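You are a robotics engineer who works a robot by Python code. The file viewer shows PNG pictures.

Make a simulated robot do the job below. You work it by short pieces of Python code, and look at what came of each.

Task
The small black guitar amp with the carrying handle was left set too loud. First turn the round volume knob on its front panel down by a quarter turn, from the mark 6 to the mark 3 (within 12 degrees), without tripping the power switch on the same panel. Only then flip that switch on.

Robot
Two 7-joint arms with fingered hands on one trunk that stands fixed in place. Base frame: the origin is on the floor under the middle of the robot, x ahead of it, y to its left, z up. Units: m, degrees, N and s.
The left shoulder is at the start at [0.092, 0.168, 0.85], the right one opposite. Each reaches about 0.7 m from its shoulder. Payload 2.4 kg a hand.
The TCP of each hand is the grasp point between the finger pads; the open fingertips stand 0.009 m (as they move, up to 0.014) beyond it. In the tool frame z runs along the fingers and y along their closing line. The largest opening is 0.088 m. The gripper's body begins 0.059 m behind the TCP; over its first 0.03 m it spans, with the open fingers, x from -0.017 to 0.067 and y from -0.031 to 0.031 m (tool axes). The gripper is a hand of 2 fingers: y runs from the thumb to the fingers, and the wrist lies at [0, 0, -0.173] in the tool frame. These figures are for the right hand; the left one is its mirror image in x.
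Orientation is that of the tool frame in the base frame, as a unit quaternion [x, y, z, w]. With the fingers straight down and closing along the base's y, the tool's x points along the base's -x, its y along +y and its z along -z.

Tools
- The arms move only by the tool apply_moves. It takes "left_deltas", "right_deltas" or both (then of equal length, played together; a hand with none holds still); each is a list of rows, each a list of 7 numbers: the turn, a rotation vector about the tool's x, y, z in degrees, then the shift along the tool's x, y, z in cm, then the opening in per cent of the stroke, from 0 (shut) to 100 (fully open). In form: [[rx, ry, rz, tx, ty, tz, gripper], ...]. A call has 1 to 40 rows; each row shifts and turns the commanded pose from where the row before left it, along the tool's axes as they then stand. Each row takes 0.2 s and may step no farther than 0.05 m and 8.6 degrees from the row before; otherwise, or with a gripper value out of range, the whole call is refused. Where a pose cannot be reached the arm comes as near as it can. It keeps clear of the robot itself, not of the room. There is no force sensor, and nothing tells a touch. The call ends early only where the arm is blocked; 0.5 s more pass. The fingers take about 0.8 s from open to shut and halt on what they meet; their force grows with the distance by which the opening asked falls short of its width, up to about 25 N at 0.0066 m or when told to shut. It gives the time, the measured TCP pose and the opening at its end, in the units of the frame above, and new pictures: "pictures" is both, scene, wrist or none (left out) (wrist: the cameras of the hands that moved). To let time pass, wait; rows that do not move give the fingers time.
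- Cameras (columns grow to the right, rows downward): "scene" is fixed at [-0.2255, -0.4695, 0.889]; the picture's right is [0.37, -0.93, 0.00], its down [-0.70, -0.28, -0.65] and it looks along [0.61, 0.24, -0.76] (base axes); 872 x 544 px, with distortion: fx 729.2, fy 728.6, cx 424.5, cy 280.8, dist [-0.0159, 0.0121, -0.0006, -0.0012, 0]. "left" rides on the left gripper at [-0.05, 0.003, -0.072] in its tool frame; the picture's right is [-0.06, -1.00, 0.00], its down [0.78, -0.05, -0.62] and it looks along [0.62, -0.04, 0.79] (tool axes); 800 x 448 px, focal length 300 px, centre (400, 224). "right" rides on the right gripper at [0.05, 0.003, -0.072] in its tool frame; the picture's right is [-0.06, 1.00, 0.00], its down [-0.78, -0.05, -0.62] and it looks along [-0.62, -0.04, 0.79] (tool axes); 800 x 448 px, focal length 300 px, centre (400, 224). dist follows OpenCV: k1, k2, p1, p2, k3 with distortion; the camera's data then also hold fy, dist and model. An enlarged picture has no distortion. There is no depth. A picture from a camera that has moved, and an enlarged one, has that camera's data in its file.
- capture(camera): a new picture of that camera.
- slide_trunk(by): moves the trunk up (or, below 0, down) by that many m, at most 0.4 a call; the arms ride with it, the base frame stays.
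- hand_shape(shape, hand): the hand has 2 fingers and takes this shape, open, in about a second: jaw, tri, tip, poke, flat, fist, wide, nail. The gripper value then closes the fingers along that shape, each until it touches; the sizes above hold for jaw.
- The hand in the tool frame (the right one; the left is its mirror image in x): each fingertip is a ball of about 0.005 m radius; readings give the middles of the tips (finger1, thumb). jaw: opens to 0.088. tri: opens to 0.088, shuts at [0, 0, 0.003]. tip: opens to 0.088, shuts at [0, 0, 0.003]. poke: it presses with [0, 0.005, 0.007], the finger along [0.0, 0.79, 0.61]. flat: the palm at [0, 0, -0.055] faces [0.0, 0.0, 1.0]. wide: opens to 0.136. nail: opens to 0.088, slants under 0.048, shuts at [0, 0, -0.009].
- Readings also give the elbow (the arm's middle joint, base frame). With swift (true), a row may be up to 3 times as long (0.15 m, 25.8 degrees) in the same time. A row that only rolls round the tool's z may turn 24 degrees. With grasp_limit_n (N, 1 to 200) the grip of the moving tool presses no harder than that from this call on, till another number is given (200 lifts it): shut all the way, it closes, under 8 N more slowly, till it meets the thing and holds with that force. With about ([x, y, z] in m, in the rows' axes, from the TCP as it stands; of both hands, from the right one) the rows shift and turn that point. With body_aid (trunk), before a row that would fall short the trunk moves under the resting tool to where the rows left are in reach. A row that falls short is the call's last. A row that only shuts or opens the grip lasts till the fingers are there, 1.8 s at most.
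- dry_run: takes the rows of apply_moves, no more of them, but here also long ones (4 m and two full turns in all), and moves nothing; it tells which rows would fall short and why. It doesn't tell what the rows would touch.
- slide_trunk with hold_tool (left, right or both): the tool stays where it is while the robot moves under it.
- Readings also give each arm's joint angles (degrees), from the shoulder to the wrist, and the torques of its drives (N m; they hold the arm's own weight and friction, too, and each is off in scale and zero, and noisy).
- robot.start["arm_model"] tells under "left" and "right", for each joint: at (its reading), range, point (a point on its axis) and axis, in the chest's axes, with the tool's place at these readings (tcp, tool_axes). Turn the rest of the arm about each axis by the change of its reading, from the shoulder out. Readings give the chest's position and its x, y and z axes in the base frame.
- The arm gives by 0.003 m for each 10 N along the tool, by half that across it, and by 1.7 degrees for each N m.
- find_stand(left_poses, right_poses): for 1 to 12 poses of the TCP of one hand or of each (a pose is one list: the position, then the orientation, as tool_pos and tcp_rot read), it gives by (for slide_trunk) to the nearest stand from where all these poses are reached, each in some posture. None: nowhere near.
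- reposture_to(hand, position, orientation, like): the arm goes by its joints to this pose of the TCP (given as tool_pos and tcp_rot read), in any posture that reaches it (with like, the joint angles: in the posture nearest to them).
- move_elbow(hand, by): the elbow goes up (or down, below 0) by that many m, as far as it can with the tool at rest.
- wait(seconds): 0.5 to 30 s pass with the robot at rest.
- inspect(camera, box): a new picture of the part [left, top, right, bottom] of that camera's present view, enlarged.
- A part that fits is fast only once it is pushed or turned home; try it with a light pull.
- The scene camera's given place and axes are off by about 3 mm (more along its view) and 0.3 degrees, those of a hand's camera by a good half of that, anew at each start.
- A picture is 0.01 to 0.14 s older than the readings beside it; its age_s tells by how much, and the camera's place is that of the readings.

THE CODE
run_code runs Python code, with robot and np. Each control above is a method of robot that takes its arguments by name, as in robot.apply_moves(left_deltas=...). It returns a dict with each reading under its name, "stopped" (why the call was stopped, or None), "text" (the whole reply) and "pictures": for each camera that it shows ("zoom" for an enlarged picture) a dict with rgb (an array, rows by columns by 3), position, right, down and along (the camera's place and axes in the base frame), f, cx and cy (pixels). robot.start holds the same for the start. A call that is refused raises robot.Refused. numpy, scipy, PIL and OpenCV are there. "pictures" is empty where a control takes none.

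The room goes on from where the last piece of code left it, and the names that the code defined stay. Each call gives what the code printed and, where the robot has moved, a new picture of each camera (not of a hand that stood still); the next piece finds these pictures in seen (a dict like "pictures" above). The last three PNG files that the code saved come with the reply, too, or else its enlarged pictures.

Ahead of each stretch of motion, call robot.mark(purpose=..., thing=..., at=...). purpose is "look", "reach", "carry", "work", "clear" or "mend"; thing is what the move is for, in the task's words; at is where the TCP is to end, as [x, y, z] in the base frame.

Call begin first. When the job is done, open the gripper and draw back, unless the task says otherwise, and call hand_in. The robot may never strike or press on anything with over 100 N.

Request:
begin()

```text
The code runs in /workdir/runs/start0.
time_s: 0.0
left_tool_pos: [0.2466, -0.0225, 0.4782]
left_tcp_rot: [0.0, 1.0, 0.001, 0.0]
left_width: 0.088
left_shape: jaw
left_fingertips: [[-0.0003, 0.0489, 0.003], [0.0003, -0.0495, 0.003]]
left_joint angles: [9.1, -0.2, -46.8, 118.4, -6.4, -113.0, 134.0]
left_joint torques: [1.38, -2.6, -0.52, 2.91, -0.02, -0.04, -0.01]
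left_elbow: [0.0759, 0.147, 0.5798]
right_tool_pos: [0.1724, -0.1785, 0.3987]
right_tcp_rot: [-0.001, 1.0, 0.0, 0.0]
right_width: 0.0879
right_shape: jaw
right_fingertips: [[-0.0002, 0.0486, 0.0041], [0.0, -0.0486, 0.0033]]
right_joint angles: [-16.6, 40.8, -27.8, 125.3, 13.3, -76.0, -46.7]
right_joint torques: [-1.42, 2.62, 0.93, 2.12, 0.0, 0.01, 0.0]
right_elbow: [-0.0026, -0.3351, 0.6584]
trunk travel left (down, up): [-0.084, 0.766]
chest position: [0.0747, -0.0008, 0.855]
chest axes: [[0.9559, 0.0003, -0.2936], [0.0, 1.0, 0.0011], [0.2936, -0.001, 0.9559]]
at 0 s; pictures: scene, right, left
```

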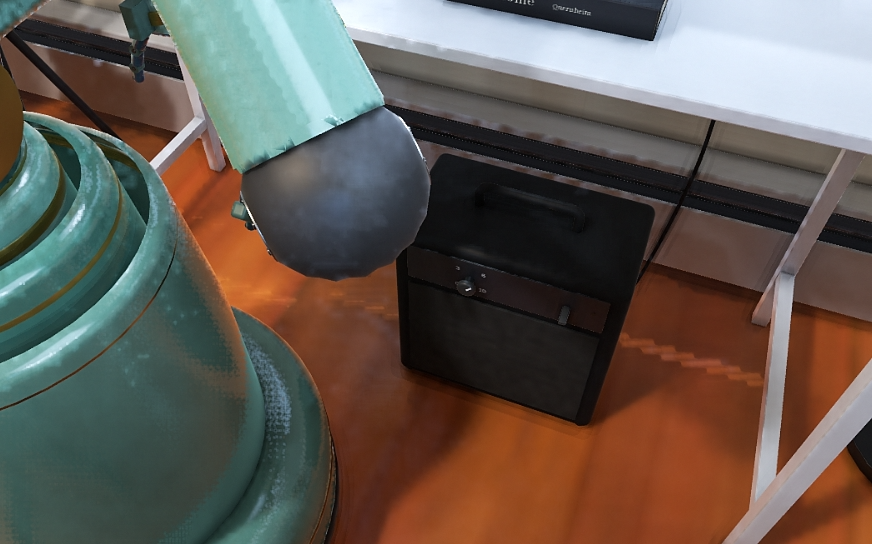

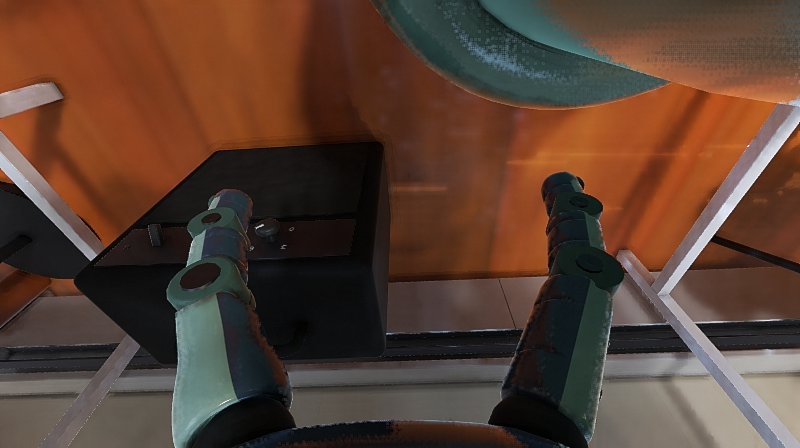

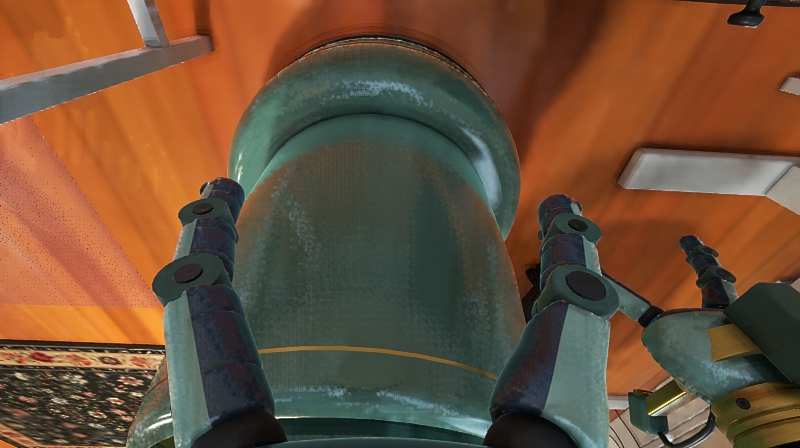

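```python
from PIL import Image
import json
S=robot.start
print(S.keys())
print(S['arm_model'])
for k,v in S['pictures'].items():
    print(k,{a:b for a,b in v.items() if a!='rgb'})
z1=robot.inspect(camera='scene',box=[380,140,680,440])
z2=robot.inspect(camera='scene',box=[435,250,505,320])
z3=robot.inspect(camera='right',box=[130,190,330,290])
for z in (z1,z2,z3):
    print({a:b for a,b in z['pictures']['zoom'].items() if a!='rgb'}, z['pictures']['zoom']['rgb'].shape)
```

```text
dict_keys(['stopped', 'text', 'time_s', 'left_tool_pos', 'left_tcp_rot', 'left_width', 'left_shape', 'left_fingertips', 'left_joint angles', 'left_joint torques', 'left_elbow', 'right_tool_pos', 'right_tcp_rot', 'right_width', 'right_shape', 'right_fingertips', 'right_joint angles', 'right_joint torques', 'right_elbow', 'trunk travel left (down, up)', 'chest position', 'chest axes', 'pictures', 'arm_model'])
{'left': {'at': [9.13, -0.22, -46.78, 118.42, -6.41, -113.02, 133.96], 'range': [[-66.0, 170.0], [-23.0, 147.0], [-147.0, 147.0], [2.0, 144.0], [-164.0, 164.0], [-115.0, 115.0], [-172.0, 172.0]], 'point': [[0.0181, 0.1047, -0.0001], [0.0181, 0.1687, -0.0002], [0.0312, 0.1683, -0.0803], [0.0802, 0.1474, -0.2639], [0.1342, 0.0867, -0.2408], [0.222, -0.0217, -0.1441], [0.2382, -0.0217, -0.1967]], 'axis': [[-0.0003, -1.0, 0.001], [0.987, -0.0001, 0.1608], [-0.1608, 0.0049, 0.987], [-0.7199, -0.6847, -0.1139], [-0.5173, 0.6387, -0.5696], [-0.6638, -0.7196, -0.204], [-0.2948, 0.001, 0.9555]], 'slides': [False, False, False, False, False, False, False], 'tcp': [0.273, -0.0218, -0.3095], 'tool_axes': [[-0.9555, 0.0003, -0.2948], [0.0006, 1.0, -0.0009], [0.2948, -0.001, -0.9555]]}, 'right': {'at': [-16.57, 40.75, -27.79, 125.28, 13.28, -76.0, -46.7], 'range': [[-66.0, 170.0], [-23.0, 147.0], [-147.0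, 147.0], [2.0, 144.0], [-164.0, 164.0], [-115.0, 115.0], [-172.0, 172.0]], 'point': [[0.0181, -0.1028, 0.0001], [0.018, -0.1669, 0.0002], [0.0006, -0.2199, -0.0587], [-0.0191, -0.3339, -0.211], [0.0478, -0.2899, -0.2378], [0.1745, -0.177, -0.2419], [0.1907, -0.177, -0.2944]], 'axis': [[-0.0003, -1.0, 0.001], [-0.9591, 0.0006, 0.2831], [-0.2147, -0.6535, -0.7258], [0.6105, -0.6699, 0.4226], [0.7463, 0.6651, -0.0239], [0.6551, -0.7278, 0.2031], [0.2947, -0.0014, -0.9556]], 'slides': [False, False, False, False, False, False, False], 'tcp': [0.2255, -0.1772, -0.4073], 'tool_axes': [[-0.9556, 0.0, -0.2947], [0.0004, 1.0, -0.0013], [0.2947, -0.0014, -0.9556]]}}
scene {'position': array([-0.2255, -0.4695,  0.889 ]), 'right': array([ 0.3733, -0.9277,  0.    ]), 'down': array([-0.7027, -0.2827, -0.6529]), 'along': array([ 0.6057,  0.2437, -0.7575]), 'f': 729.2, 'cx': 424.5, 'cy': 280.8, 'fy': 728.6, 'dist': array([-0.0159,  0.0121, -0.0006, -0.0012,  0.    ]), 'model': 'radial', 'age_s': 0.029}
right {'position': array([ 0.1212, -0.1755,  0.4732]), 'right': array([0.0596, 0.9982, 0.0016]), 'down': array([ 0.7847, -0.0478,  0.618 ]), 'along': array([ 0.617 , -0.0356, -0.7861]), 'f': 300.5, 'cx': 400.0, 'cy': 224.0, 'age_s': 0.019}
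left {'position': array([ 0.2959, -0.0204,  0.5488]), 'right': array([ 0.0619, -0.9981, -0.0022]), 'down': array([-0.7839, -0.05  ,  0.6189]), 'along': array([-0.6178, -0.0366, -0.7854]), 'f': 300.5, 'cx': 400.0, 'cy': 224.0, 'age_s': 0.034}
{'position': array([-0.2255, -0.4695,  0.889 ]), 'right': array([ 0.3733, -0.9277,  0.    ]), 'down': array([-0.7027, -0.2827, -0.6529]), 'along': array([ 0.6057,  0.2437, -0.7575]), 'f': 1319.5, 'cx': 244.1, 'cy': 255.5, 'age_s': 0.029} (545, 872, 3)
{'position': array([-0.2255, -0.4695,  0.889 ]), 'right': array([ 0.3733, -0.9277,  0.    ]), 'down': array([-0.7027, -0.2827, -0.6529]), 'along': array([ 0.6057,  0.2437, -0.7575]), 'f': 5671.0, 'cx': 81.9, 'cy': 239.6, 'age_s': 0.029} (545, 872, 3)
{'position': array([ 0.1212, -0.1755,  0.4732]), 'right': array([0.0596, 0.9982, 0.0016]), 'down': array([ 0.7847, -0.0478,  0.618 ]), 'along': array([ 0.617 , -0.0356, -0.7861]), 'f': 1201.9, 'cx': 1080.0, 'cy': 160.0, 'age_s': 0.019} (448, 800, 3)
at 0 s; pictures: 002_zoom.png, 003_zoom.png, 004_zoom.png
```

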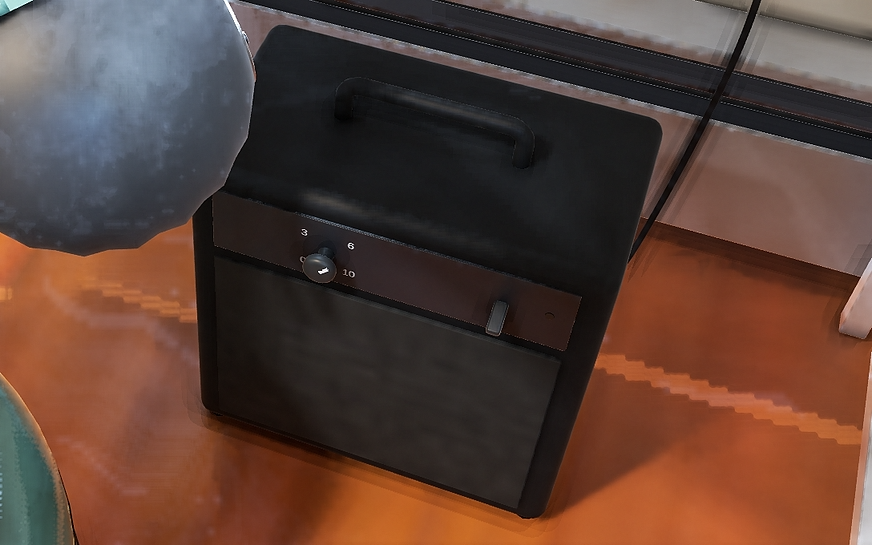

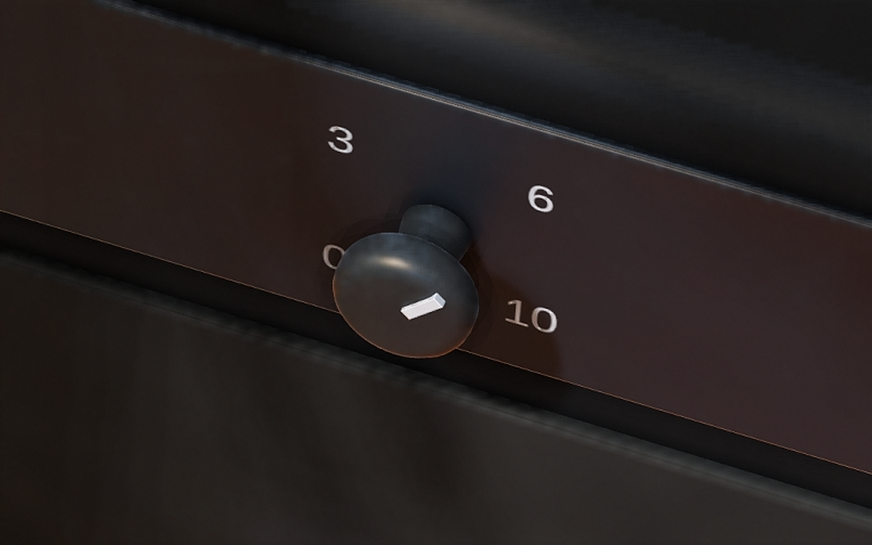

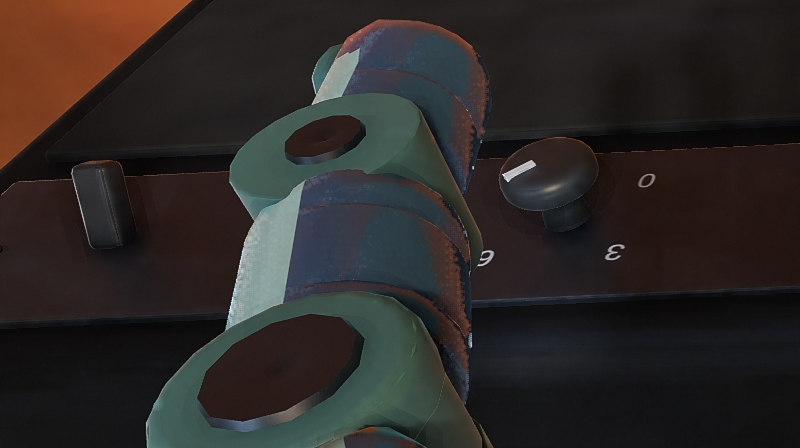

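```python
def zoom(cam,box,name=None,gain=1.0):
    z=robot.inspect(camera=cam,box=box)['pictures']['zoom']
    if name:
        im=(255*(z['rgb']/255.)**gain).astype(np.uint8)
        Image.fromarray(im).save(name)
    return z
Zs_knob=z2['pictures']['zoom']; Zs_all=z1['pictures']['zoom']; Zr_pan=z3['pictures']['zoom']
Zs_sw=zoom('scene',[530,280,620,350],'a.png',0.6)
Zr_knob=zoom('right',[235,205,305,255],'b.png',0.6)
Zr_sw=zoom('right',[110,210,190,270],'c.png',0.6)
```

```text
at 0 s; pictures: a.png, b.png, c.png
```

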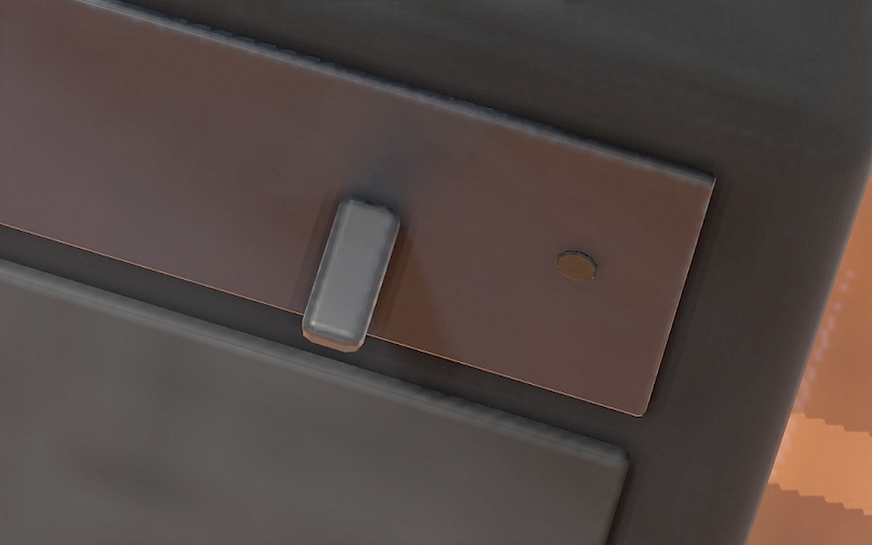

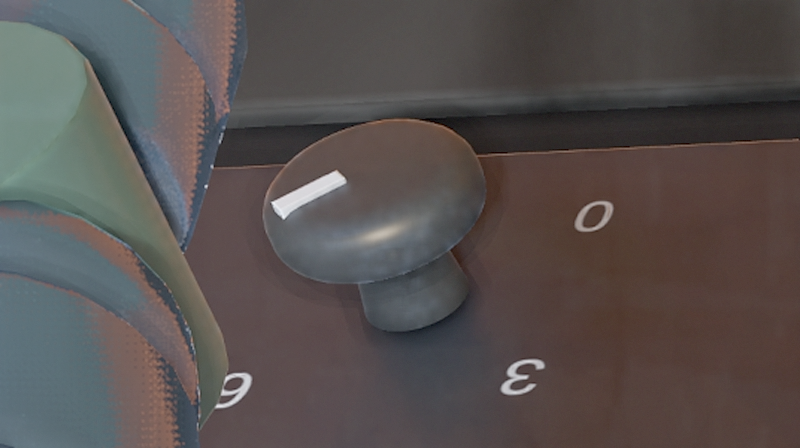

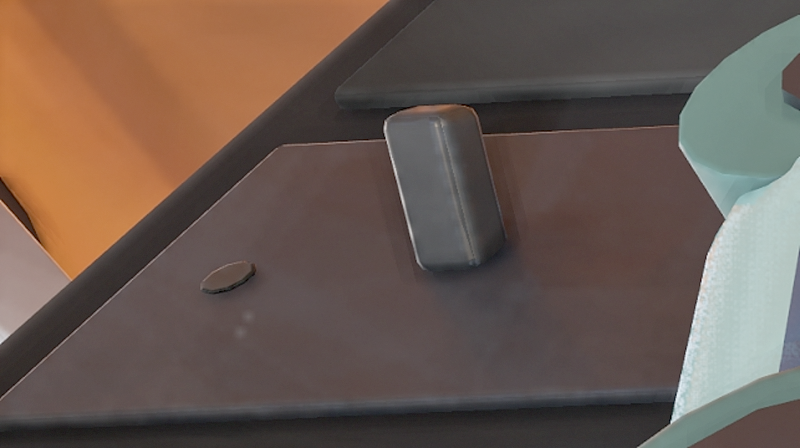

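```python
def ray(P,u,v):
    x=(u-P['cx'])/P['f']; y=(v-P['cy'])/P.get('fy',P['f'])
    if 'dist' in P:
        import cv2
        K=np.array([[P['f'],0,P['cx']],[0,P['fy'],P['cy']],[0,0,1]])
        x,y=cv2.undistortPoints(np.array([[[u,v]]],float),K,np.array(P['dist']))[0,0]
    d=np.array(P['along'])+x*np.array(P['right'])+y*np.array(P['down'])
    return np.array(P['position']),d/np.linalg.norm(d)
def tri(*obs):
    A=np.zeros((3,3));b=np.zeros(3);R=[]
    for P,u,v in obs:
        o,d=ray(P,u,v);M=np.eye(3)-np.outer(d,d);A+=M;b+=M@o;R.append((o,M))
    X=np.linalg.solve(A,b)
    return X,[round(float(np.linalg.norm(M@(X-o))),4) for o,M in R]
def proj(P,X):
    d=np.array(X)-P['position'];z=d@P['along']
    return np.array([P['cx']+P['f']*(d@P['right'])/z,P['cy']+P.get('fy',P['f'])*(d@P['down'])/z])
np.set_printoptions(precision=4,suppress=True)
pts={
'3':((Zs_knob,341,140),(Zr_knob,522,377)),
'6':((Zs_knob,541,199),(Zr_knob,232,390)),
'0':((Zs_knob,334,257),(Zr_knob,593,216)),
'ptr_in':((Zs_knob,404,313),(Zr_knob,342,177)),
'ptr_out':((Zs_knob,441,299),(Zr_knob,277,209)),
'cap':((Zs_knob,405,295),(Zr_knob,374,201)),
'lamp':((Zs_sw,577,265),(Zr_sw,228,277)),
'pan_br':((Zs_sw,643,415),(Zr_sw,281,146)),
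'swtip':((Zs_sw,333,340),(Zr_sw,430,112)),
'swbase':((Zs_sw,370,205),(Zr_sw,445,268)),
'grill_tr':((Zs_sw,628,452),(Zr_sw,337,97)),
}
for k,o in pts.items(): print(k,*tri(*o))
Pr=S['pictures']['right'];Ps=S['pictures']['scene']
print('pan tl',tri((Zs_all,213,193),(Pr,350,255)))
print('pan bl',tri((Zs_all,214,246),(Pr,355,219)))
print('amp bl',tri((Zs_all,205,410),(Pr,382,142)))
print('amp br',tri((Zs_all,535,518),(Pr,218,151)))
```

```text
3 [ 0.3071 -0.2965  0.2632] [0.0001, 0.0001]
6 [ 0.3071 -0.3277  0.2632] [0.0001, 0.0001]
0 [ 0.3069 -0.2964  0.2368] [0.0002, 0.0002]
ptr_in [ 0.2884 -0.3136  0.2516] [0.0002, 0.0002]
ptr_out [ 0.2889 -0.3189  0.2563] [0.0004, 0.0004]
cap [ 0.2929 -0.3122  0.2501] [0.0002, 0.0002]
lamp [ 0.3067 -0.4567  0.2535] [0.0004, 0.0004]
pan_br [ 0.3078 -0.4715  0.2238] [0.0005, 0.0005]
swtip [ 0.2899 -0.4272  0.2418] [0.0004, 0.0004]
swbase [ 0.3063 -0.4266  0.2539] [0.0002, 0.0002]
grill_tr [ 0.3081 -0.471   0.213 ] [0.0011, 0.0011]
pan tl (array([ 0.3102, -0.2326,  0.273 ]), [0.0011, 0.0011])
pan bl (array([ 0.3077, -0.2333,  0.223 ]), [0.0003, 0.0003])
amp bl (array([ 0.3184, -0.2163,  0.0028]), [0.0005, 0.0005])
amp br (array([ 0.3149, -0.486 ,  0.0115]), [0.0014, 0.0014])
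at 0 s; pictures: none, as the robot has not moved
```

```python
from scipy.spatial.transform import Rotation as Rot
def toolR(roll,pitch=0,yaw=0):
    # z along +X, roll 0: tool x = -Z (camera below), y=+Y ; pitch>0: fingers pointing downward
    R0=Rot.from_matrix(np.array([[0,0,-1],[0,1,0],[1,0,0]]).T)
    return Rot.from_euler('z',yaw,degrees=True)*Rot.from_euler('y',pitch,degrees=True)*R0*Rot.from_euler('z',roll,degrees=True)
K=np.array([0.290,-0.312,0.250])
for pitch in (0,10,20,30):
  for roll in (-90,-45,0,45,90,135,180,225):
    poses=[list(K)+list((Rot.from_euler('x',a,degrees=True)*toolR(roll,pitch)).as_quat()) for a in ((0,-45,-90) if pitch==0 else (45,0,-45))]
    try:
        r=robot.find_stand(right_poses=poses)
        print(pitch,roll,r['text'].replace('\n',' | ')[:200])
    except Exception as e: print(pitch,roll,e)
```

```text
0 -90 by: None
0 -45 by: None
0 0 by: None
0 45 by: None
0 90 by: None
0 135 by: None
0 180 by: None
0 225 by: None
10 -90 by: None
10 -45 by: None
10 0 by: None
10 45 by: None
10 90 by: None
10 135 by: None
10 180 by: None
10 225 by: None
20 -90 by: None
20 -45 by: None
20 0 by: None
20 45 by: None
20 90 by: None
20 135 by: None
20 180 by: None
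20 225 by: None
30 -90 by: None
30 -45 by: None
30 0 by: None
30 45 by: None
30 90 by: None
30 135 by: None
30 180 by: None
30 225 by: None
at 0 s; pictures: scene
```

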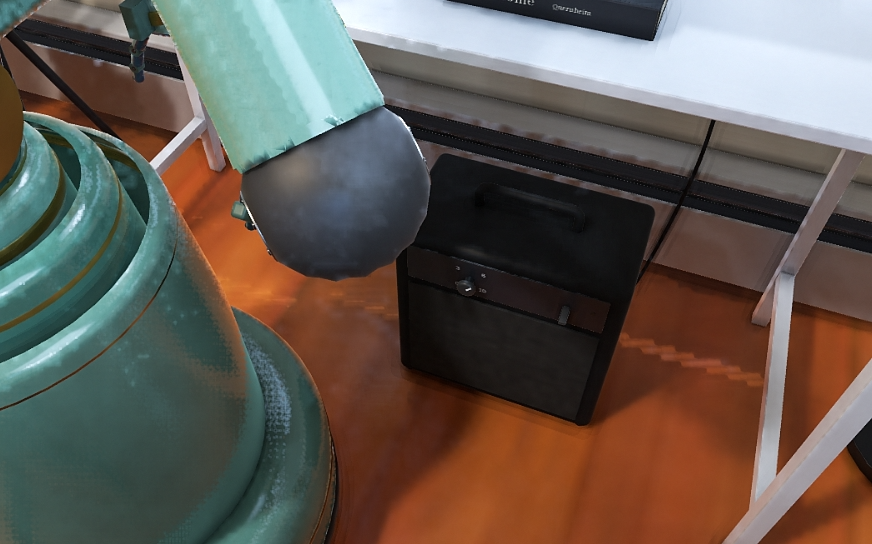

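```python
AM=S['arm_model']['right']
P_=np.array(AM['point']);A_=np.array(AM['axis']);A_/=np.linalg.norm(A_,axis=1)[:,None]
print('links',np.linalg.norm(P_[3]-P_[1]),np.linalg.norm(P_[5]-P_[3]),np.linalg.norm(np.array(AM['tcp'])-P_[5]))
for pitch in (0,10,20,30,40,50,60,70,80,90):
  out=[]
  for roll in (-90,0,90,180):
    poses=[list(K)+list(toolR(roll,pitch).as_quat())]
    r=robot.find_stand(right_poses=poses)
    out.append(r.get('by'))
  print(pitch,out)
print(r.keys(), r['text'])
```

```text
links 0.2717919240889986 0.2511043209504767 0.1730843724892574
0 [None, None, None, None]
10 [None, None, None, None]
20 [None, None, None, None]
30 [None, None, None, None]
40 [None, None, None, None]
50 [0.0, 0.0, 0.0, 0.0]
60 [0.0, 0.0, 0.0, 0.0]
70 [0.0, 0.0, 0.0, 0.0]
80 [0.0, 0.0, 0.0, 0.0]
90 [0.0, 0.0, 0.0, 0.0]
dict_keys(['stopped', 'text', 'by', 'pictures']) by: 0.0
at 0 s; pictures: scene
```

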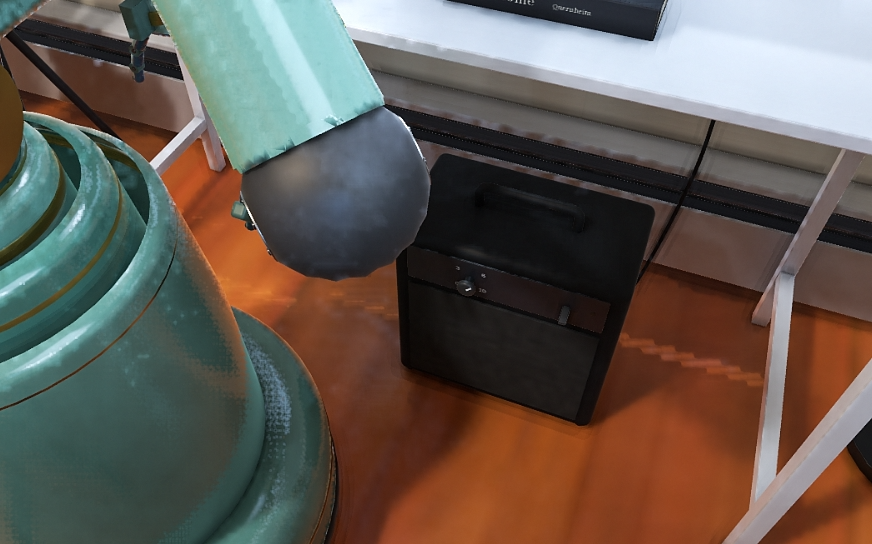

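```python
def rows_to(p0,R0,p1,R1,g0,g1=None,n=None,maxs=0.04,maxa=8.0):
    g1=g0 if g1 is None else g1
    p0=np.array(p0);p1=np.array(p1)
    rv=(R0.inv()*R1).as_rotvec()
    if n is None: n=int(max(1,np.ceil(np.linalg.norm(p1-p0)/maxs),np.ceil(np.degrees(np.linalg.norm(rv))/maxa)))
    poses=[(p0+(p1-p0)*(i+1)/n,R0*Rot.from_rotvec(rv*(i+1)/n),g0+(g1-g0)*(i+1)/n) for i in range(n)]
    return rows_from(p0,R0,poses)
def rows_from(p,R,poses):
    rows=[];p=np.array(p)
    for q,Q,g in poses:
        rows.append([float(v) for v in list(np.degrees((R.inv()*Q).as_rotvec()))+list(100*R.inv().apply(np.array(q)-p))+[g]])
        p,R=np.array(q),Q
    return rows
p0=np.array(S['right_tool_pos']);R0=Rot.from_quat(S['right_tcp_rot'])
for pitch in (0,10,20,30,40):
    r=robot.dry_run(right_deltas=rows_to(p0,R0,K,toolR(0,pitch),100))
    print(pitch,r['text']);print()
```

```text
0 right hand would fall short: row 10, 11, 12 (row 10: the arm is stretched; short by 0.013 m and 5.0 degrees; no clear posture reaches the last pose from here; with body_aid the robot looks for a place from which the rows are in reach)
right fingertips at the last pose, as now bent (base frame): [[0.293, -0.262, 0.251], [0.292, -0.36, 0.251]]

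10 right hand would fall short: row 10, 11 (row 10: the arm is stretched; short by 0.017 m and 6.0 degrees; no clear posture reaches the last pose from here; with body_aid the robot looks for a place from which the rows are in reach)
right fingertips at the last pose, as now bent (base frame): [[0.293, -0.262, 0.25], [0.292, -0.36, 0.25]]

20 right hand would fall short: row 9 (row 9: the arm is stretched; short by 0.024 m and 7.0 degrees; the last pose is in reach with the trunk moved by -0.05 m; with body_aid the robot looks for a place from which the rows are in reach)
right fingertips at the last pose, as now bent (base frame): [[0.293, -0.262, 0.249], [0.292, -0.36, 0.25]]

30 right hand would fall short: row 8 (row 8: the arm is stretched; short by 0.008 m and 2.0 degrees; the last pose is in reach with the trunk moved by -0.05 m; with body_aid the robot looks for a place from which the rows are in reach)
right fingertips at the last pose, as now bent (base frame): [[0.292, -0.262, 0.248], [0.291, -0.36, 0.249]]

40 every row is in reach
right fingertips at the last pose, as now bent (base frame): [[0.292, -0.263, 0.248], [0.291, -0.361, 0.249]]
at 0 s; pictures: scene
```

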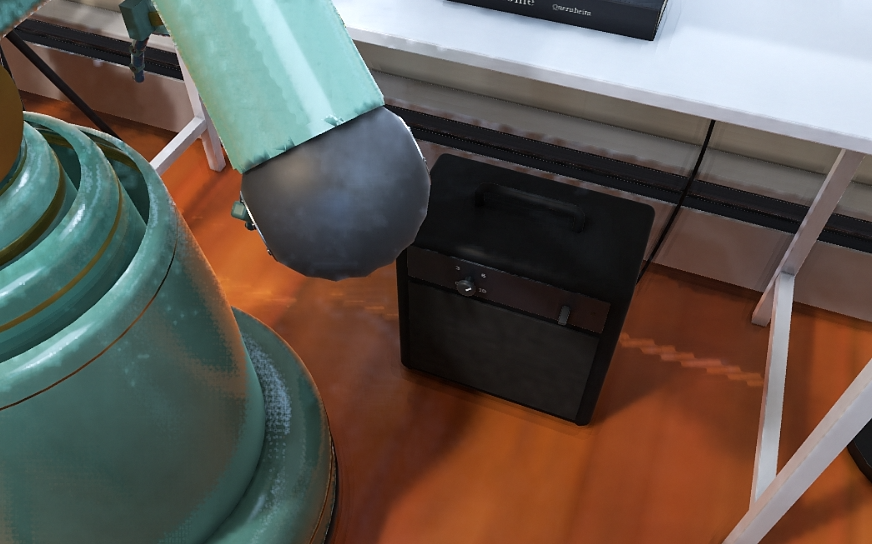

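```python
def onz(P,u,v,z):
    o,d=ray(P,u,v);return o+d*(z-o[2])/d[2]
def onx(P,u,v,x):
    o,d=ray(P,u,v);return o+d*(x-o[0])/d[0]
print('foot back R',onz(Ps,757,324,0),'foot back L',onz(Ps,216,170,0))
print('foot front R (wrist)',onz(Pr,62,92,0),'back L (wrist)',onz(Pr,622,255,0))
Pl=S['pictures']['left']
print('left cam feet',onz(Pl,212,45,0),onz(Pl,622,180,0))
for z in (0.3,0.4,0.5,0.6,0.7):
    print(z,onz(Ps,355,30,z),onz(Ps,870,143,z))
print('amp top',onx(Ps,445,155,0.47),onx(Ps,655,208,0.47), onz(Ps,445,155,0.3),onz(Ps,655,208,0.3))
print('base skirt',onz(Ps,337,470,0),onz(Pr,540,108,0.0),onz(Pl,370,37,0))
Image.fromarray(Ps['rgb']).resize((1744,1088),Image.LANCZOS).save('a.png')
Image.fromarray(Pr['rgb'][::-1,::-1]).resize((1600,896),Image.LANCZOS).save('b.png')
```

```text
foot back R [ 0.5947 -0.6906  0.    ] foot back L [0.5928 0.2761 0.    ]
foot front R (wrist) [ 0.2129 -0.6835 -0.    ] back L (wrist) [ 0.6081  0.2818 -0.    ]
left cam feet [0.2056 0.2737 0.    ] [ 0.01   -0.4998  0.    ]
0.3 [0.6729 0.0055 0.3   ] [ 0.6753 -0.7234  0.3   ]
0.4 [ 0.5203 -0.0751  0.4   ] [ 0.5223 -0.6803  0.4   ]
0.5 [ 0.3678 -0.1558  0.5   ] [ 0.3694 -0.6372  0.5   ]
0.6 [ 0.2153 -0.2364  0.6   ] [ 0.2165 -0.5941  0.6   ]
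0.7 [ 0.0628 -0.3171  0.7   ] [ 0.0635 -0.551   0.7   ]
amp top [ 0.47   -0.2183  0.281 ] [ 0.47   -0.4888  0.283 ] [ 0.4483 -0.2261  0.3   ] [ 0.4505 -0.4883  0.3   ]
base skirt [ 0.137  -0.1996  0.    ] [0.2792 0.0315 0.    ] [0.232  0.0238 0.    ]
at 0 s; pictures: a.png, b.png
```

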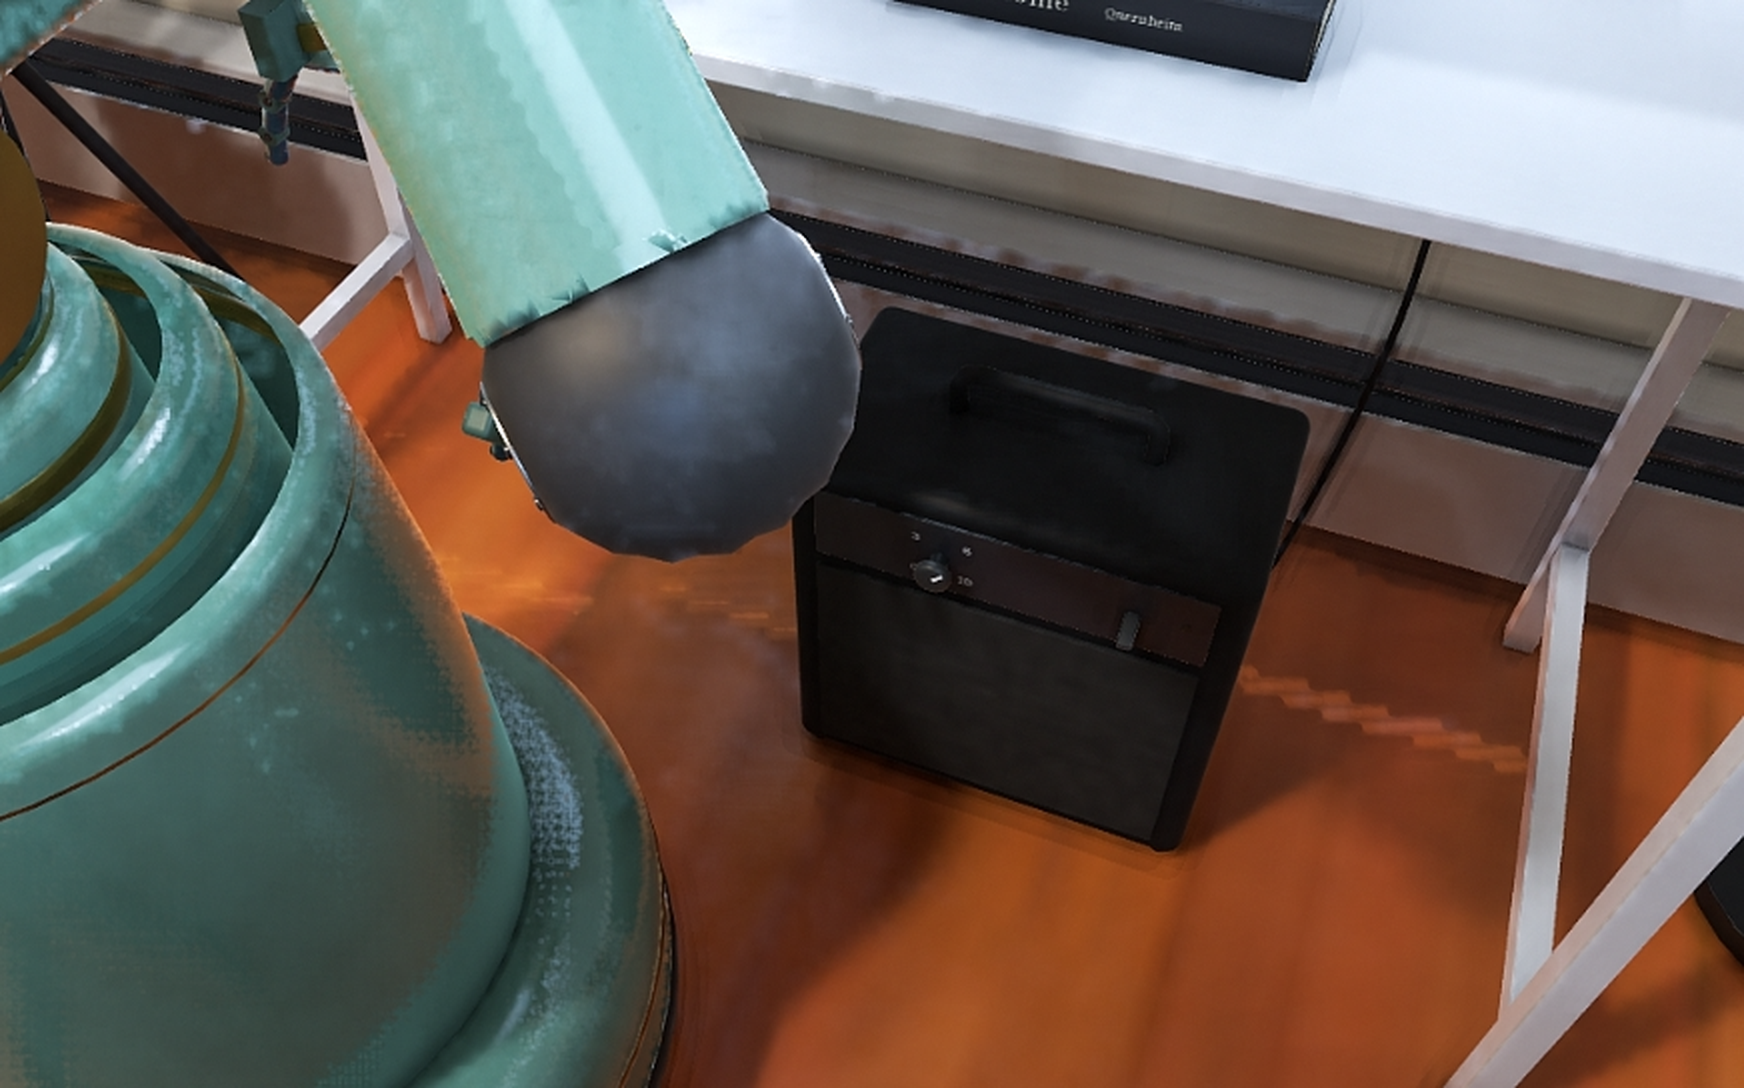

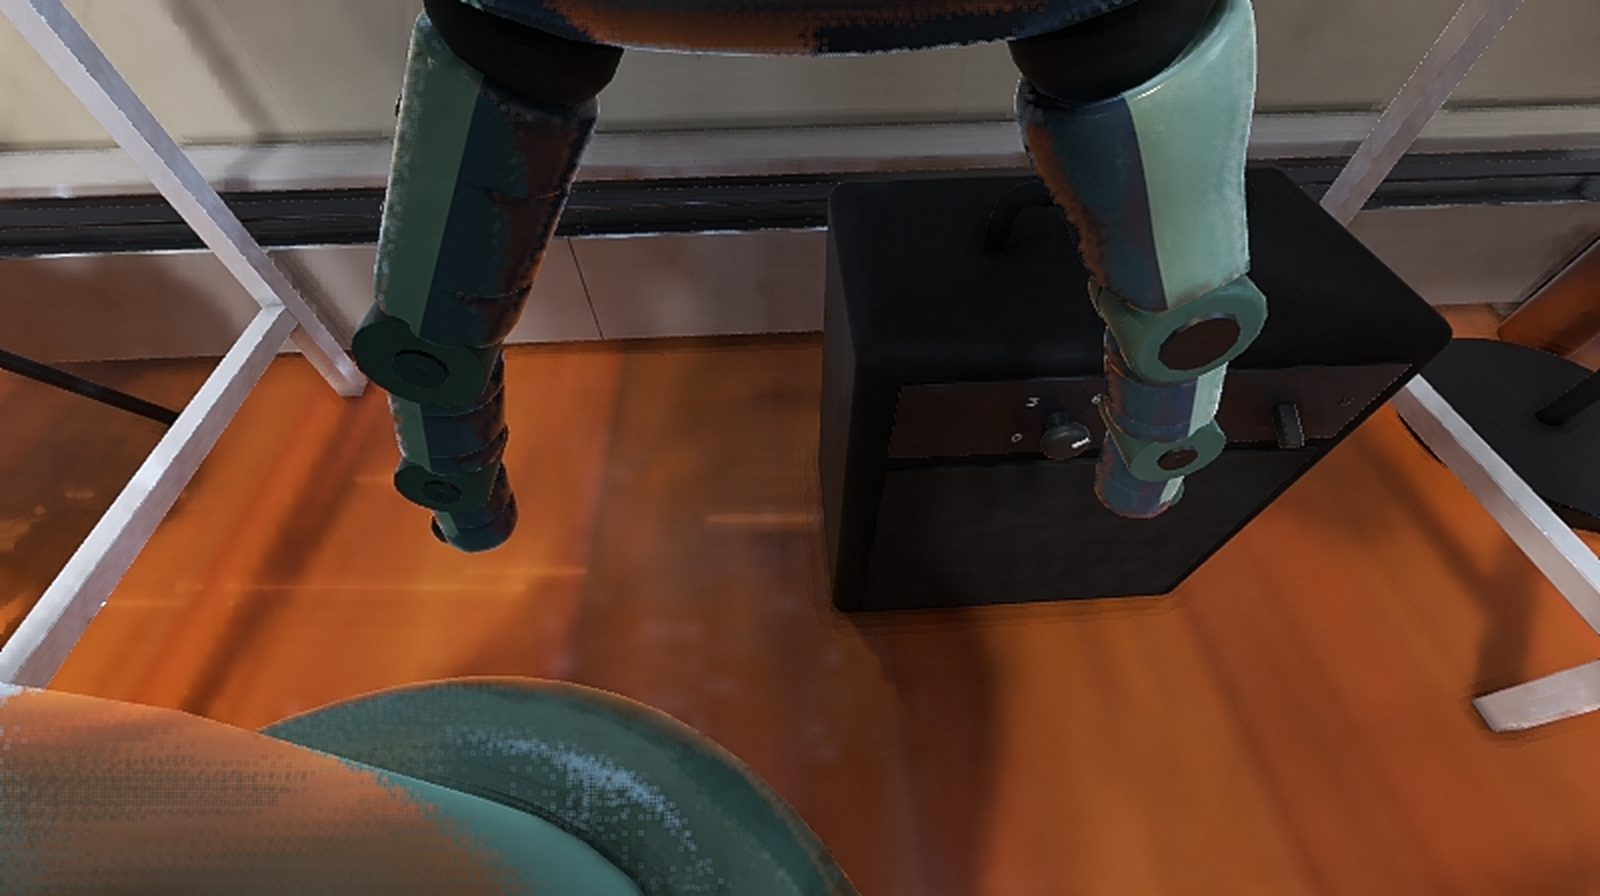

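```python
def ony(P,u,v,y):
    o,d=ray(P,u,v);return o+d*(y-o[1])/d[1]
for uv in ((725,543),(872,358),(753,318),(783,272),(843,150),(757,505)):
    print(uv,ony(Ps,*uv,-0.685))
for uv in ((622,255),(660,295),(780,445),(790,105),(665,285)):
    print(uv,ony(Pr,*uv,0.28))
for uv in ((130,340),(45,445),(58,90),(0,100),(0,130),(100,250)):
    print(uv,ony(Pr,*uv,-0.685))
for uv in ((210,50),(0,118),(165,45),(150,0)):
    print(uv,ony(Pl,*uv,0.28))
z=zoom('scene',[0,0,330,200],'a.png',0.8)
z=zoom('scene',[330,0,872,200],'b.png',1.5)
```

```text
(725, 543) [ 0.223  -0.685   0.0085]
(872, 358) [ 0.2306 -0.685   0.3934]
(753, 318) [ 0.6094 -0.685  -0.0053]
(783, 272) [ 0.5891 -0.685   0.1243]
(843, 150) [ 0.622 -0.685  0.317]
(757, 505) [ 0.2221 -0.685   0.1213]
(622, 255) [0.6062 0.28   0.0018]
(660, 295) [0.5974 0.28   0.117 ]
(780, 445) [0.6065 0.28   0.3472]
(790, 105) [0.2578 0.28   0.1068]
(665, 285) [0.5734 0.28   0.1136]
(130, 340) [ 0.5854 -0.685   0.1791]
(45, 445) [ 0.5792 -0.685   0.3373]
(58, 90) [ 0.2095 -0.685   0.0022]
(0, 100) [ 0.2022 -0.685   0.0779]
(0, 130) [ 0.2315 -0.685   0.1026]
(100, 250) [ 0.4287 -0.685   0.1122]
(210, 50) [ 0.1981  0.28   -0.0017]
(0, 118) [0.1987 0.28   0.3192]
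(165, 45) [0.2185 0.28   0.1014]
(150, 0) [0.2652 0.28   0.0988]
at 0 s; pictures: a.png, b.png
```

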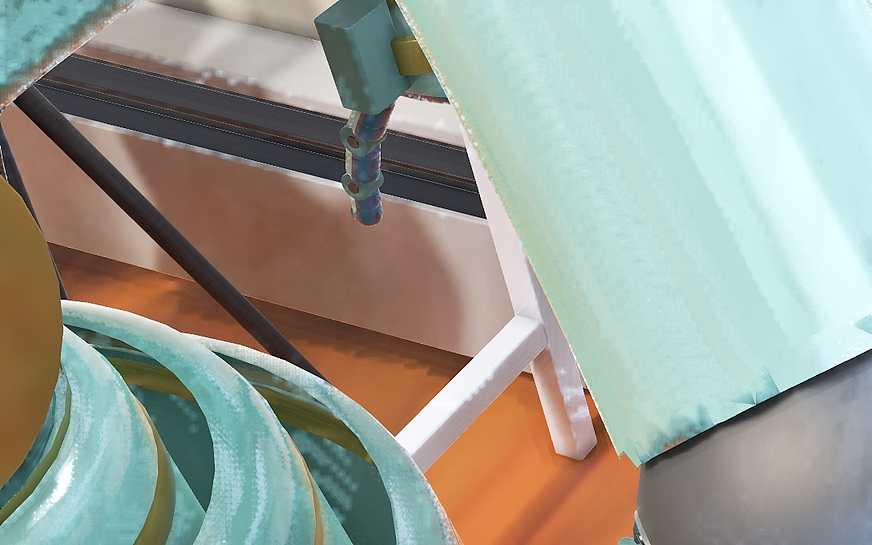

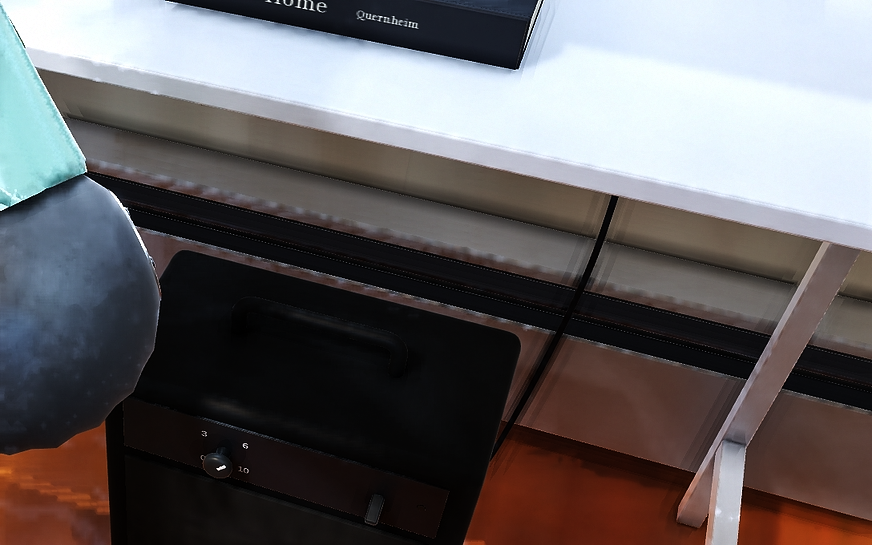

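```python
def cone(a,th): return Rot.from_euler('x',a,degrees=True)*toolR(0,th)
def camof(p,R):
    return dict(position=np.array(p)+R.apply([0.05,0.003,-0.072]),right=R.apply([-0.06,0.998,0]),down=R.apply([-0.783,-0.048,-0.62]),along=R.apply([-0.619,-0.036,0.785]),f=300.5,cx=400,cy=224)
for p,a,th in (([0.24,-0.325,0.33],35,30),([0.24,-0.325,0.34],35,25)):
    C=camof(p,cone(a,th));print(C['position'])
    for X in ([0.6,0.28,0.5],[0.37,0.28,0.5],[0.6,0.28,0.75],[0.4,0.28,0.75],[0.4,0,0.75],[0.3,0,0.75],[0.21,0.28,0.75],[0.247,-0.02,0.5],[0.6,-0.69,0.5],[0.293,-0.312,0.25]):
        print(X,proj(C,X).round())
    print(robot.dry_run(right_deltas=rows_to(p0,R0,p,cone(a,th),100,55))['text'])
```

```text
[ 0.1526 -0.3184  0.3257]
[0.6, 0.28, 0.5] [853.   1.]
[0.37, 0.28, 0.5] [1465. -246.]
[0.6, 0.28, 0.75] [938. 155.]
[0.4, 0.28, 0.75] [1415.  132.]
[0.4, 0, 0.75] [1023.  347.]
[0.3, 0, 0.75] [1425.  457.]
[0.21, 0.28, 0.75] [7524. -157.]
[0.247, -0.02, 0.5] [1749.   -4.]
[0.6, -0.69, 0.5] [297. 402.]
[0.293, -0.312, 0.25] [314.  32.]
every row is in reach
right fingertips at the last pose, as now bent (base frame): [[0.242, -0.283, 0.357], [0.241, -0.364, 0.301]]
[ 0.1536 -0.314   0.3295]
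[0.6, 0.28, 0.5] [878. -43.]
[0.37, 0.28, 0.5] [1610. -349.]
[0.6, 0.28, 0.75] [942. 125.]
[0.4, 0.28, 0.75] [1427.  100.]
[0.4, 0, 0.75] [994. 315.]
[0.3, 0, 0.75] [1345.  413.]
[0.21, 0.28, 0.75] [7810. -227.]
[0.247, -0.02, 0.5] [1813.  -51.]
[0.6, -0.69, 0.5] [297. 369.]
[0.293, -0.312, 0.25] [292.  -9.]
every row is in reach
right fingertips at the last pose, as now bent (base frame): [[0.243, -0.283, 0.367], [0.242, -0.364, 0.311]]
at 0 s; pictures: scene
```

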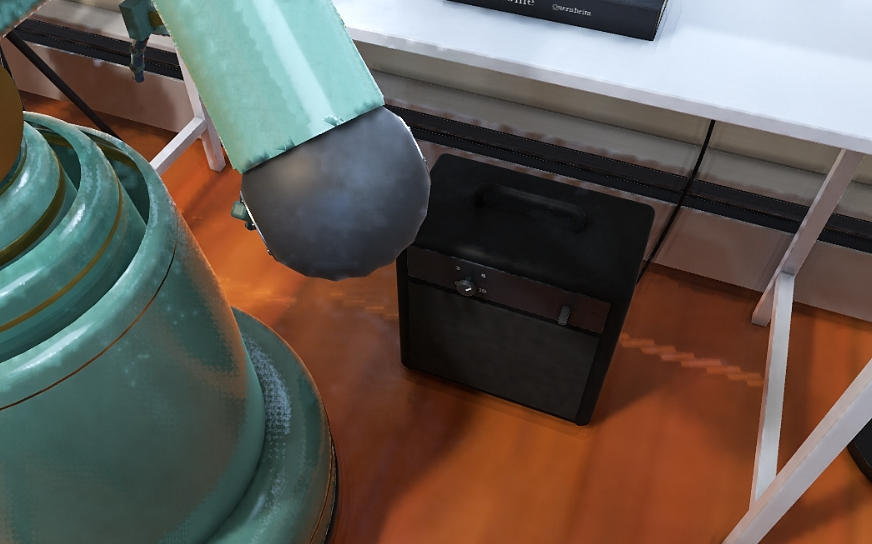

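```python
p1=np.array([0.235,-0.325,0.33]);R1=cone(35,30)
robot.mark(purpose='reach',thing='volume knob',at=list(p1))
r=robot.apply_moves(right_deltas=rows_to(p0,R0,p1,R1,100,55),pictures='both')
print(r['text'])
```

```text
time_s: 2.3
left_tool_pos: [0.2468, -0.022, 0.4786]
left_tcp_rot: [0.0, 1.0, 0.001, -0.001]
left_width: 0.088
left_shape: jaw
left_fingertips: [[-0.0003, 0.0489, 0.003], [0.0003, -0.0495, 0.003]]
left_joint angles: [9.2, -0.2, -46.7, 118.5, -6.3, -113.2, 133.9]
left_joint torques: [0.97, -2.38, -0.57, 2.93, -0.02, -0.01, 0.01]
left_elbow: [0.0759, 0.147, 0.5798]
right_tool_pos: [0.2341, -0.3231, 0.3289]
right_tcp_rot: [0.15, 0.826, 0.264, 0.475]
right_width: 0.0411
right_shape: jaw
right_fingertips: [[-0.0006, 0.0253, 0.0032], [0.0003, -0.0286, 0.0038]]
right_joint angles: [-8.8, 37.0, -23.5, 50.7, 13.0, 50.6, -33.1]
right_joint torques: [-2.2, 4.69, 1.4, 0.3, 0.13, 0.14, -0.04]
right_elbow: [0.0197, -0.3216, 0.6375]
right joints allow a turn about the tool's z of: [220.0, -160.0]
trunk travel left (down, up): [-0.084, 0.766]
chest position: [0.0746, -0.0011, 0.855]
chest axes: [[0.9559, 0.0004, -0.2936], [0.0, 1.0, 0.0014], [0.2936, -0.0014, 0.9559]]
at 2 s; pictures: scene, right
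```

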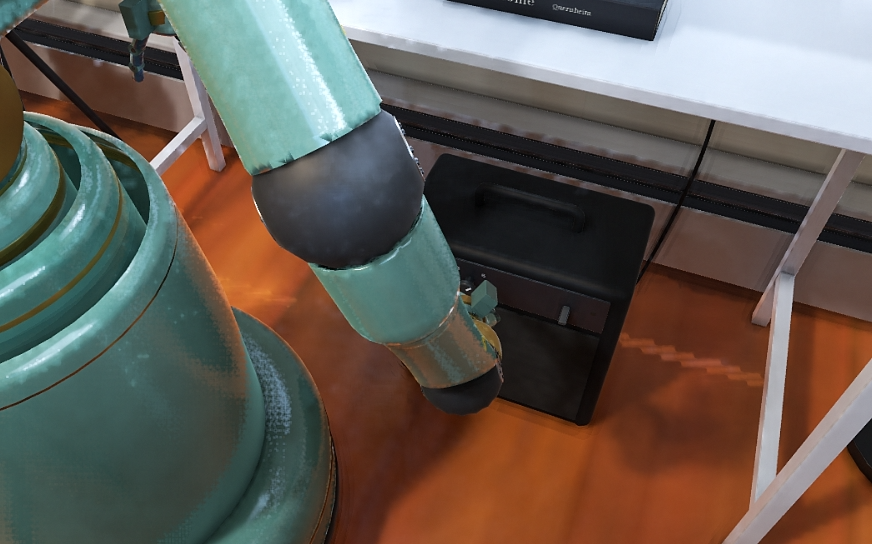

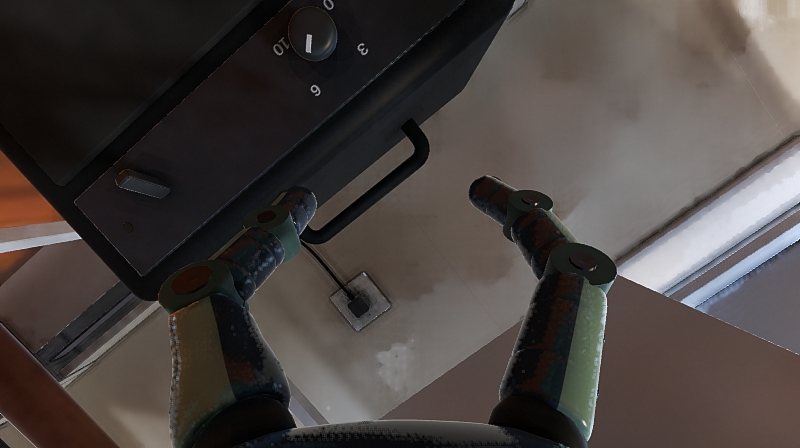

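```python
Pr1=r['pictures']['right']
for uv in ((382,417),(520,322),(622,277),(800,356)):
    print(uv,[onz(Pr1,*uv,z) for z in (0.5,0.6,0.7)])
z=zoom('right',[400,150,800,448],'a.png',0.7)
Zr1_knob=zoom('right',[255,0,385,110],'b.png',0.7)
Zr1_sw=zoom('right',[70,140,210,280],'c.png',0.6)
```

```text
(382, 417) [array([ 0.428 , -0.4912,  0.5   ]), array([ 0.5896, -0.5903,  0.6   ]), array([ 0.7512, -0.6895,  0.7   ])]
(520, 322) [array([ 0.4268, -0.3174,  0.5   ]), array([ 0.5877, -0.3169,  0.6   ]), array([ 0.7486, -0.3165,  0.7   ])]
(622, 277) [array([ 0.3964, -0.2268,  0.5   ]), array([ 0.5399, -0.1744,  0.6   ]), array([ 0.6833, -0.122 ,  0.7   ])]
(800, 356) [array([ 0.28  , -0.2263,  0.5   ]), array([ 0.3568, -0.1736,  0.6   ]), array([ 0.4336, -0.1209,  0.7   ])]
at 2 s; pictures: a.png, b.png, c.png
```

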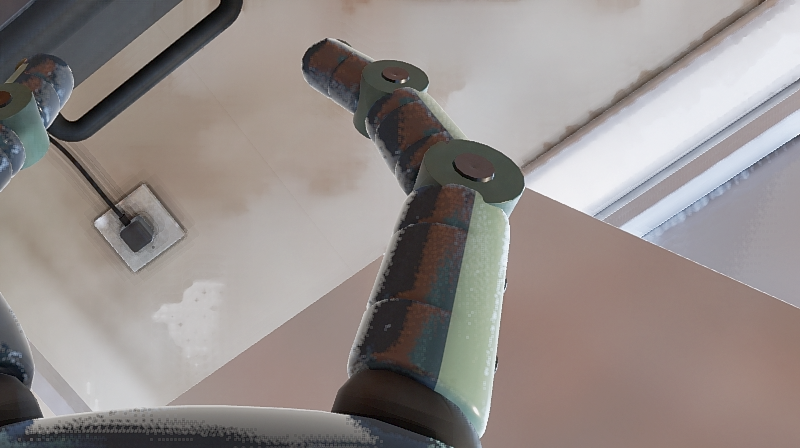

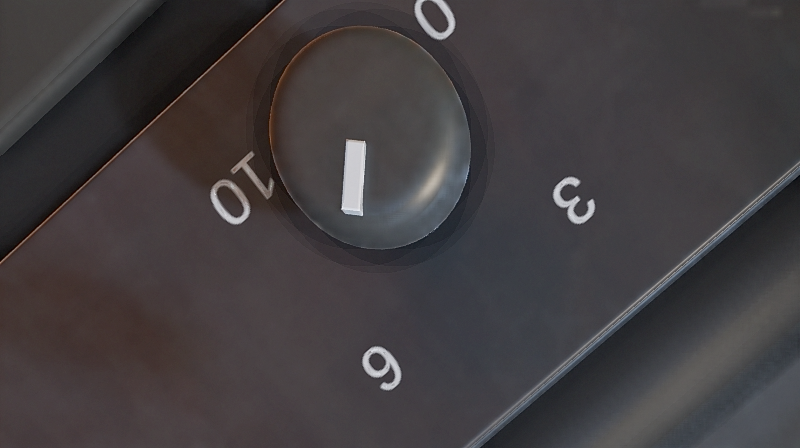

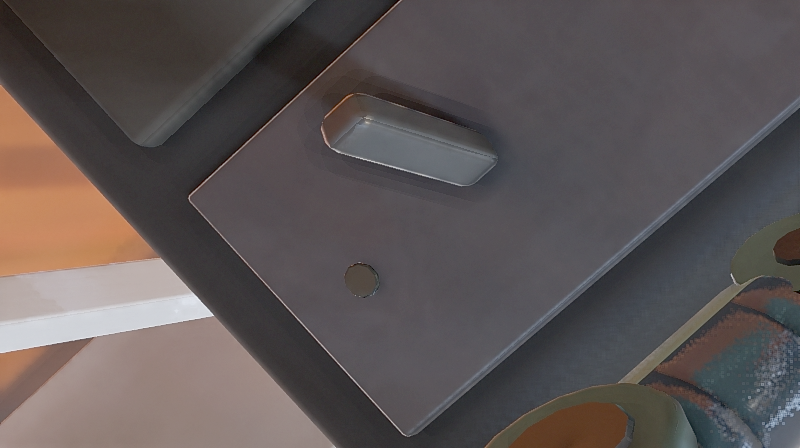

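```python
for uv in ((668,296),(800,203),(690,306),(800,228),(620,272),(800,130)):
    print(uv,onx(Pr1,*uv,0.6))
out=[]
for zz in np.arange(1.3,1.75,0.03):
    out.append(robot.find_stand(right_poses=[[0.45,-0.25,float(zz)]+list(toolR(0,0).as_quat())]).get('by'))
print(out)
out=[]
for zz in np.arange(0.26,0.08,-0.015):
    out.append((round(zz,3),robot.find_stand(right_poses=[[0.2,-0.3,float(zz)]+list(toolR(0,90).as_quat())]).get('by')))
print(out)
pts={
'3':((Zs_knob,341,140),(Zr_knob,522,377),(Zr1_knob,574,201)),
'6':((Zs_knob,541,199),(Zr_knob,232,390),(Zr1_knob,382,368)),
'0':((Zs_knob,334,257),(Zr_knob,593,216),(Zr1_knob,435,17)),
'10':((Zs_knob,531,316),(Zr1_knob,241,189)),
'ptr_in':((Zs_knob,404,313),(Zr_knob,342,177),(Zr1_knob,356,141)),
'ptr_out':((Zs_knob,441,301),(Zr_knob,277,207),(Zr1_knob,352,209)),
'cap':((Zs_knob,405,295),(Zr_knob,374,201),(Zr1_knob,370,137)),
'lamp':((Zs_sw,577,265),(Zr_sw,228,277),(Zr1_sw,361,280)),
'pan_br':((Zs_sw,643,415),(Zr_sw,281,146),(Zr1_sw,189,199)),
'pan_tr':((Zs_sw,716,180),(Zr1_sw,408,434)),
}
for k,o in pts.items(): print(k,*tri(*o))
```

```text
(668, 296) [ 0.6    -0.1142  0.7099]
(800, 203) [0.6    0.1077 0.7027]
(690, 306) [ 0.6    -0.0965  0.744 ]
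(800, 228) [0.6    0.0901 0.7356]
(620, 272) [ 0.6    -0.1505  0.6334]
(800, 130) [0.6    0.1569 0.6106]
[0.1, 0.2, 0.2, 0.2, 0.3, 0.3, 0.3, 0.4, 0.4, 0.4, 0.5, 0.5, 0.5, 0.6, 0.6]
[(np.float64(0.26), 0.0), (np.float64(0.245), 0.0), (np.float64(0.23), 0.0), (np.float64(0.215), 0.0), (np.float64(0.2), None), (np.float64(0.185), None), (np.float64(0.17), None), (np.float64(0.155), None), (np.float64(0.14), None), (np.float64(0.125), None), (np.float64(0.11), None), (np.float64(0.095), None)]
3 [ 0.3088 -0.2967  0.2602] [0.0011, 0.0013, 0.0015]
6 [ 0.3087 -0.3281  0.2603] [0.0013, 0.0013, 0.0016]
0 [ 0.3084 -0.2966  0.2337] [0.0013, 0.0012, 0.0016]
10 [ 0.3122 -0.3273  0.2298] [0.0011, 0.0011]
ptr_in [ 0.2898 -0.3139  0.2485] [0.0014, 0.0013, 0.0018]
ptr_out [ 0.29   -0.3191  0.2533] [0.0013, 0.0013, 0.0017]
cap [ 0.2944 -0.3124  0.2468] [0.0014, 0.0015, 0.0019]
lamp [ 0.3078 -0.4577  0.2505] [0.0018, 0.0016, 0.0024]
pan_br [ 0.3085 -0.4723  0.221 ] [0.0018, 0.0014, 0.0024]
pan_tr [ 0.3106 -0.4725  0.2733] [0.0018, 0.0018]
at 2 s; pictures: scene
```

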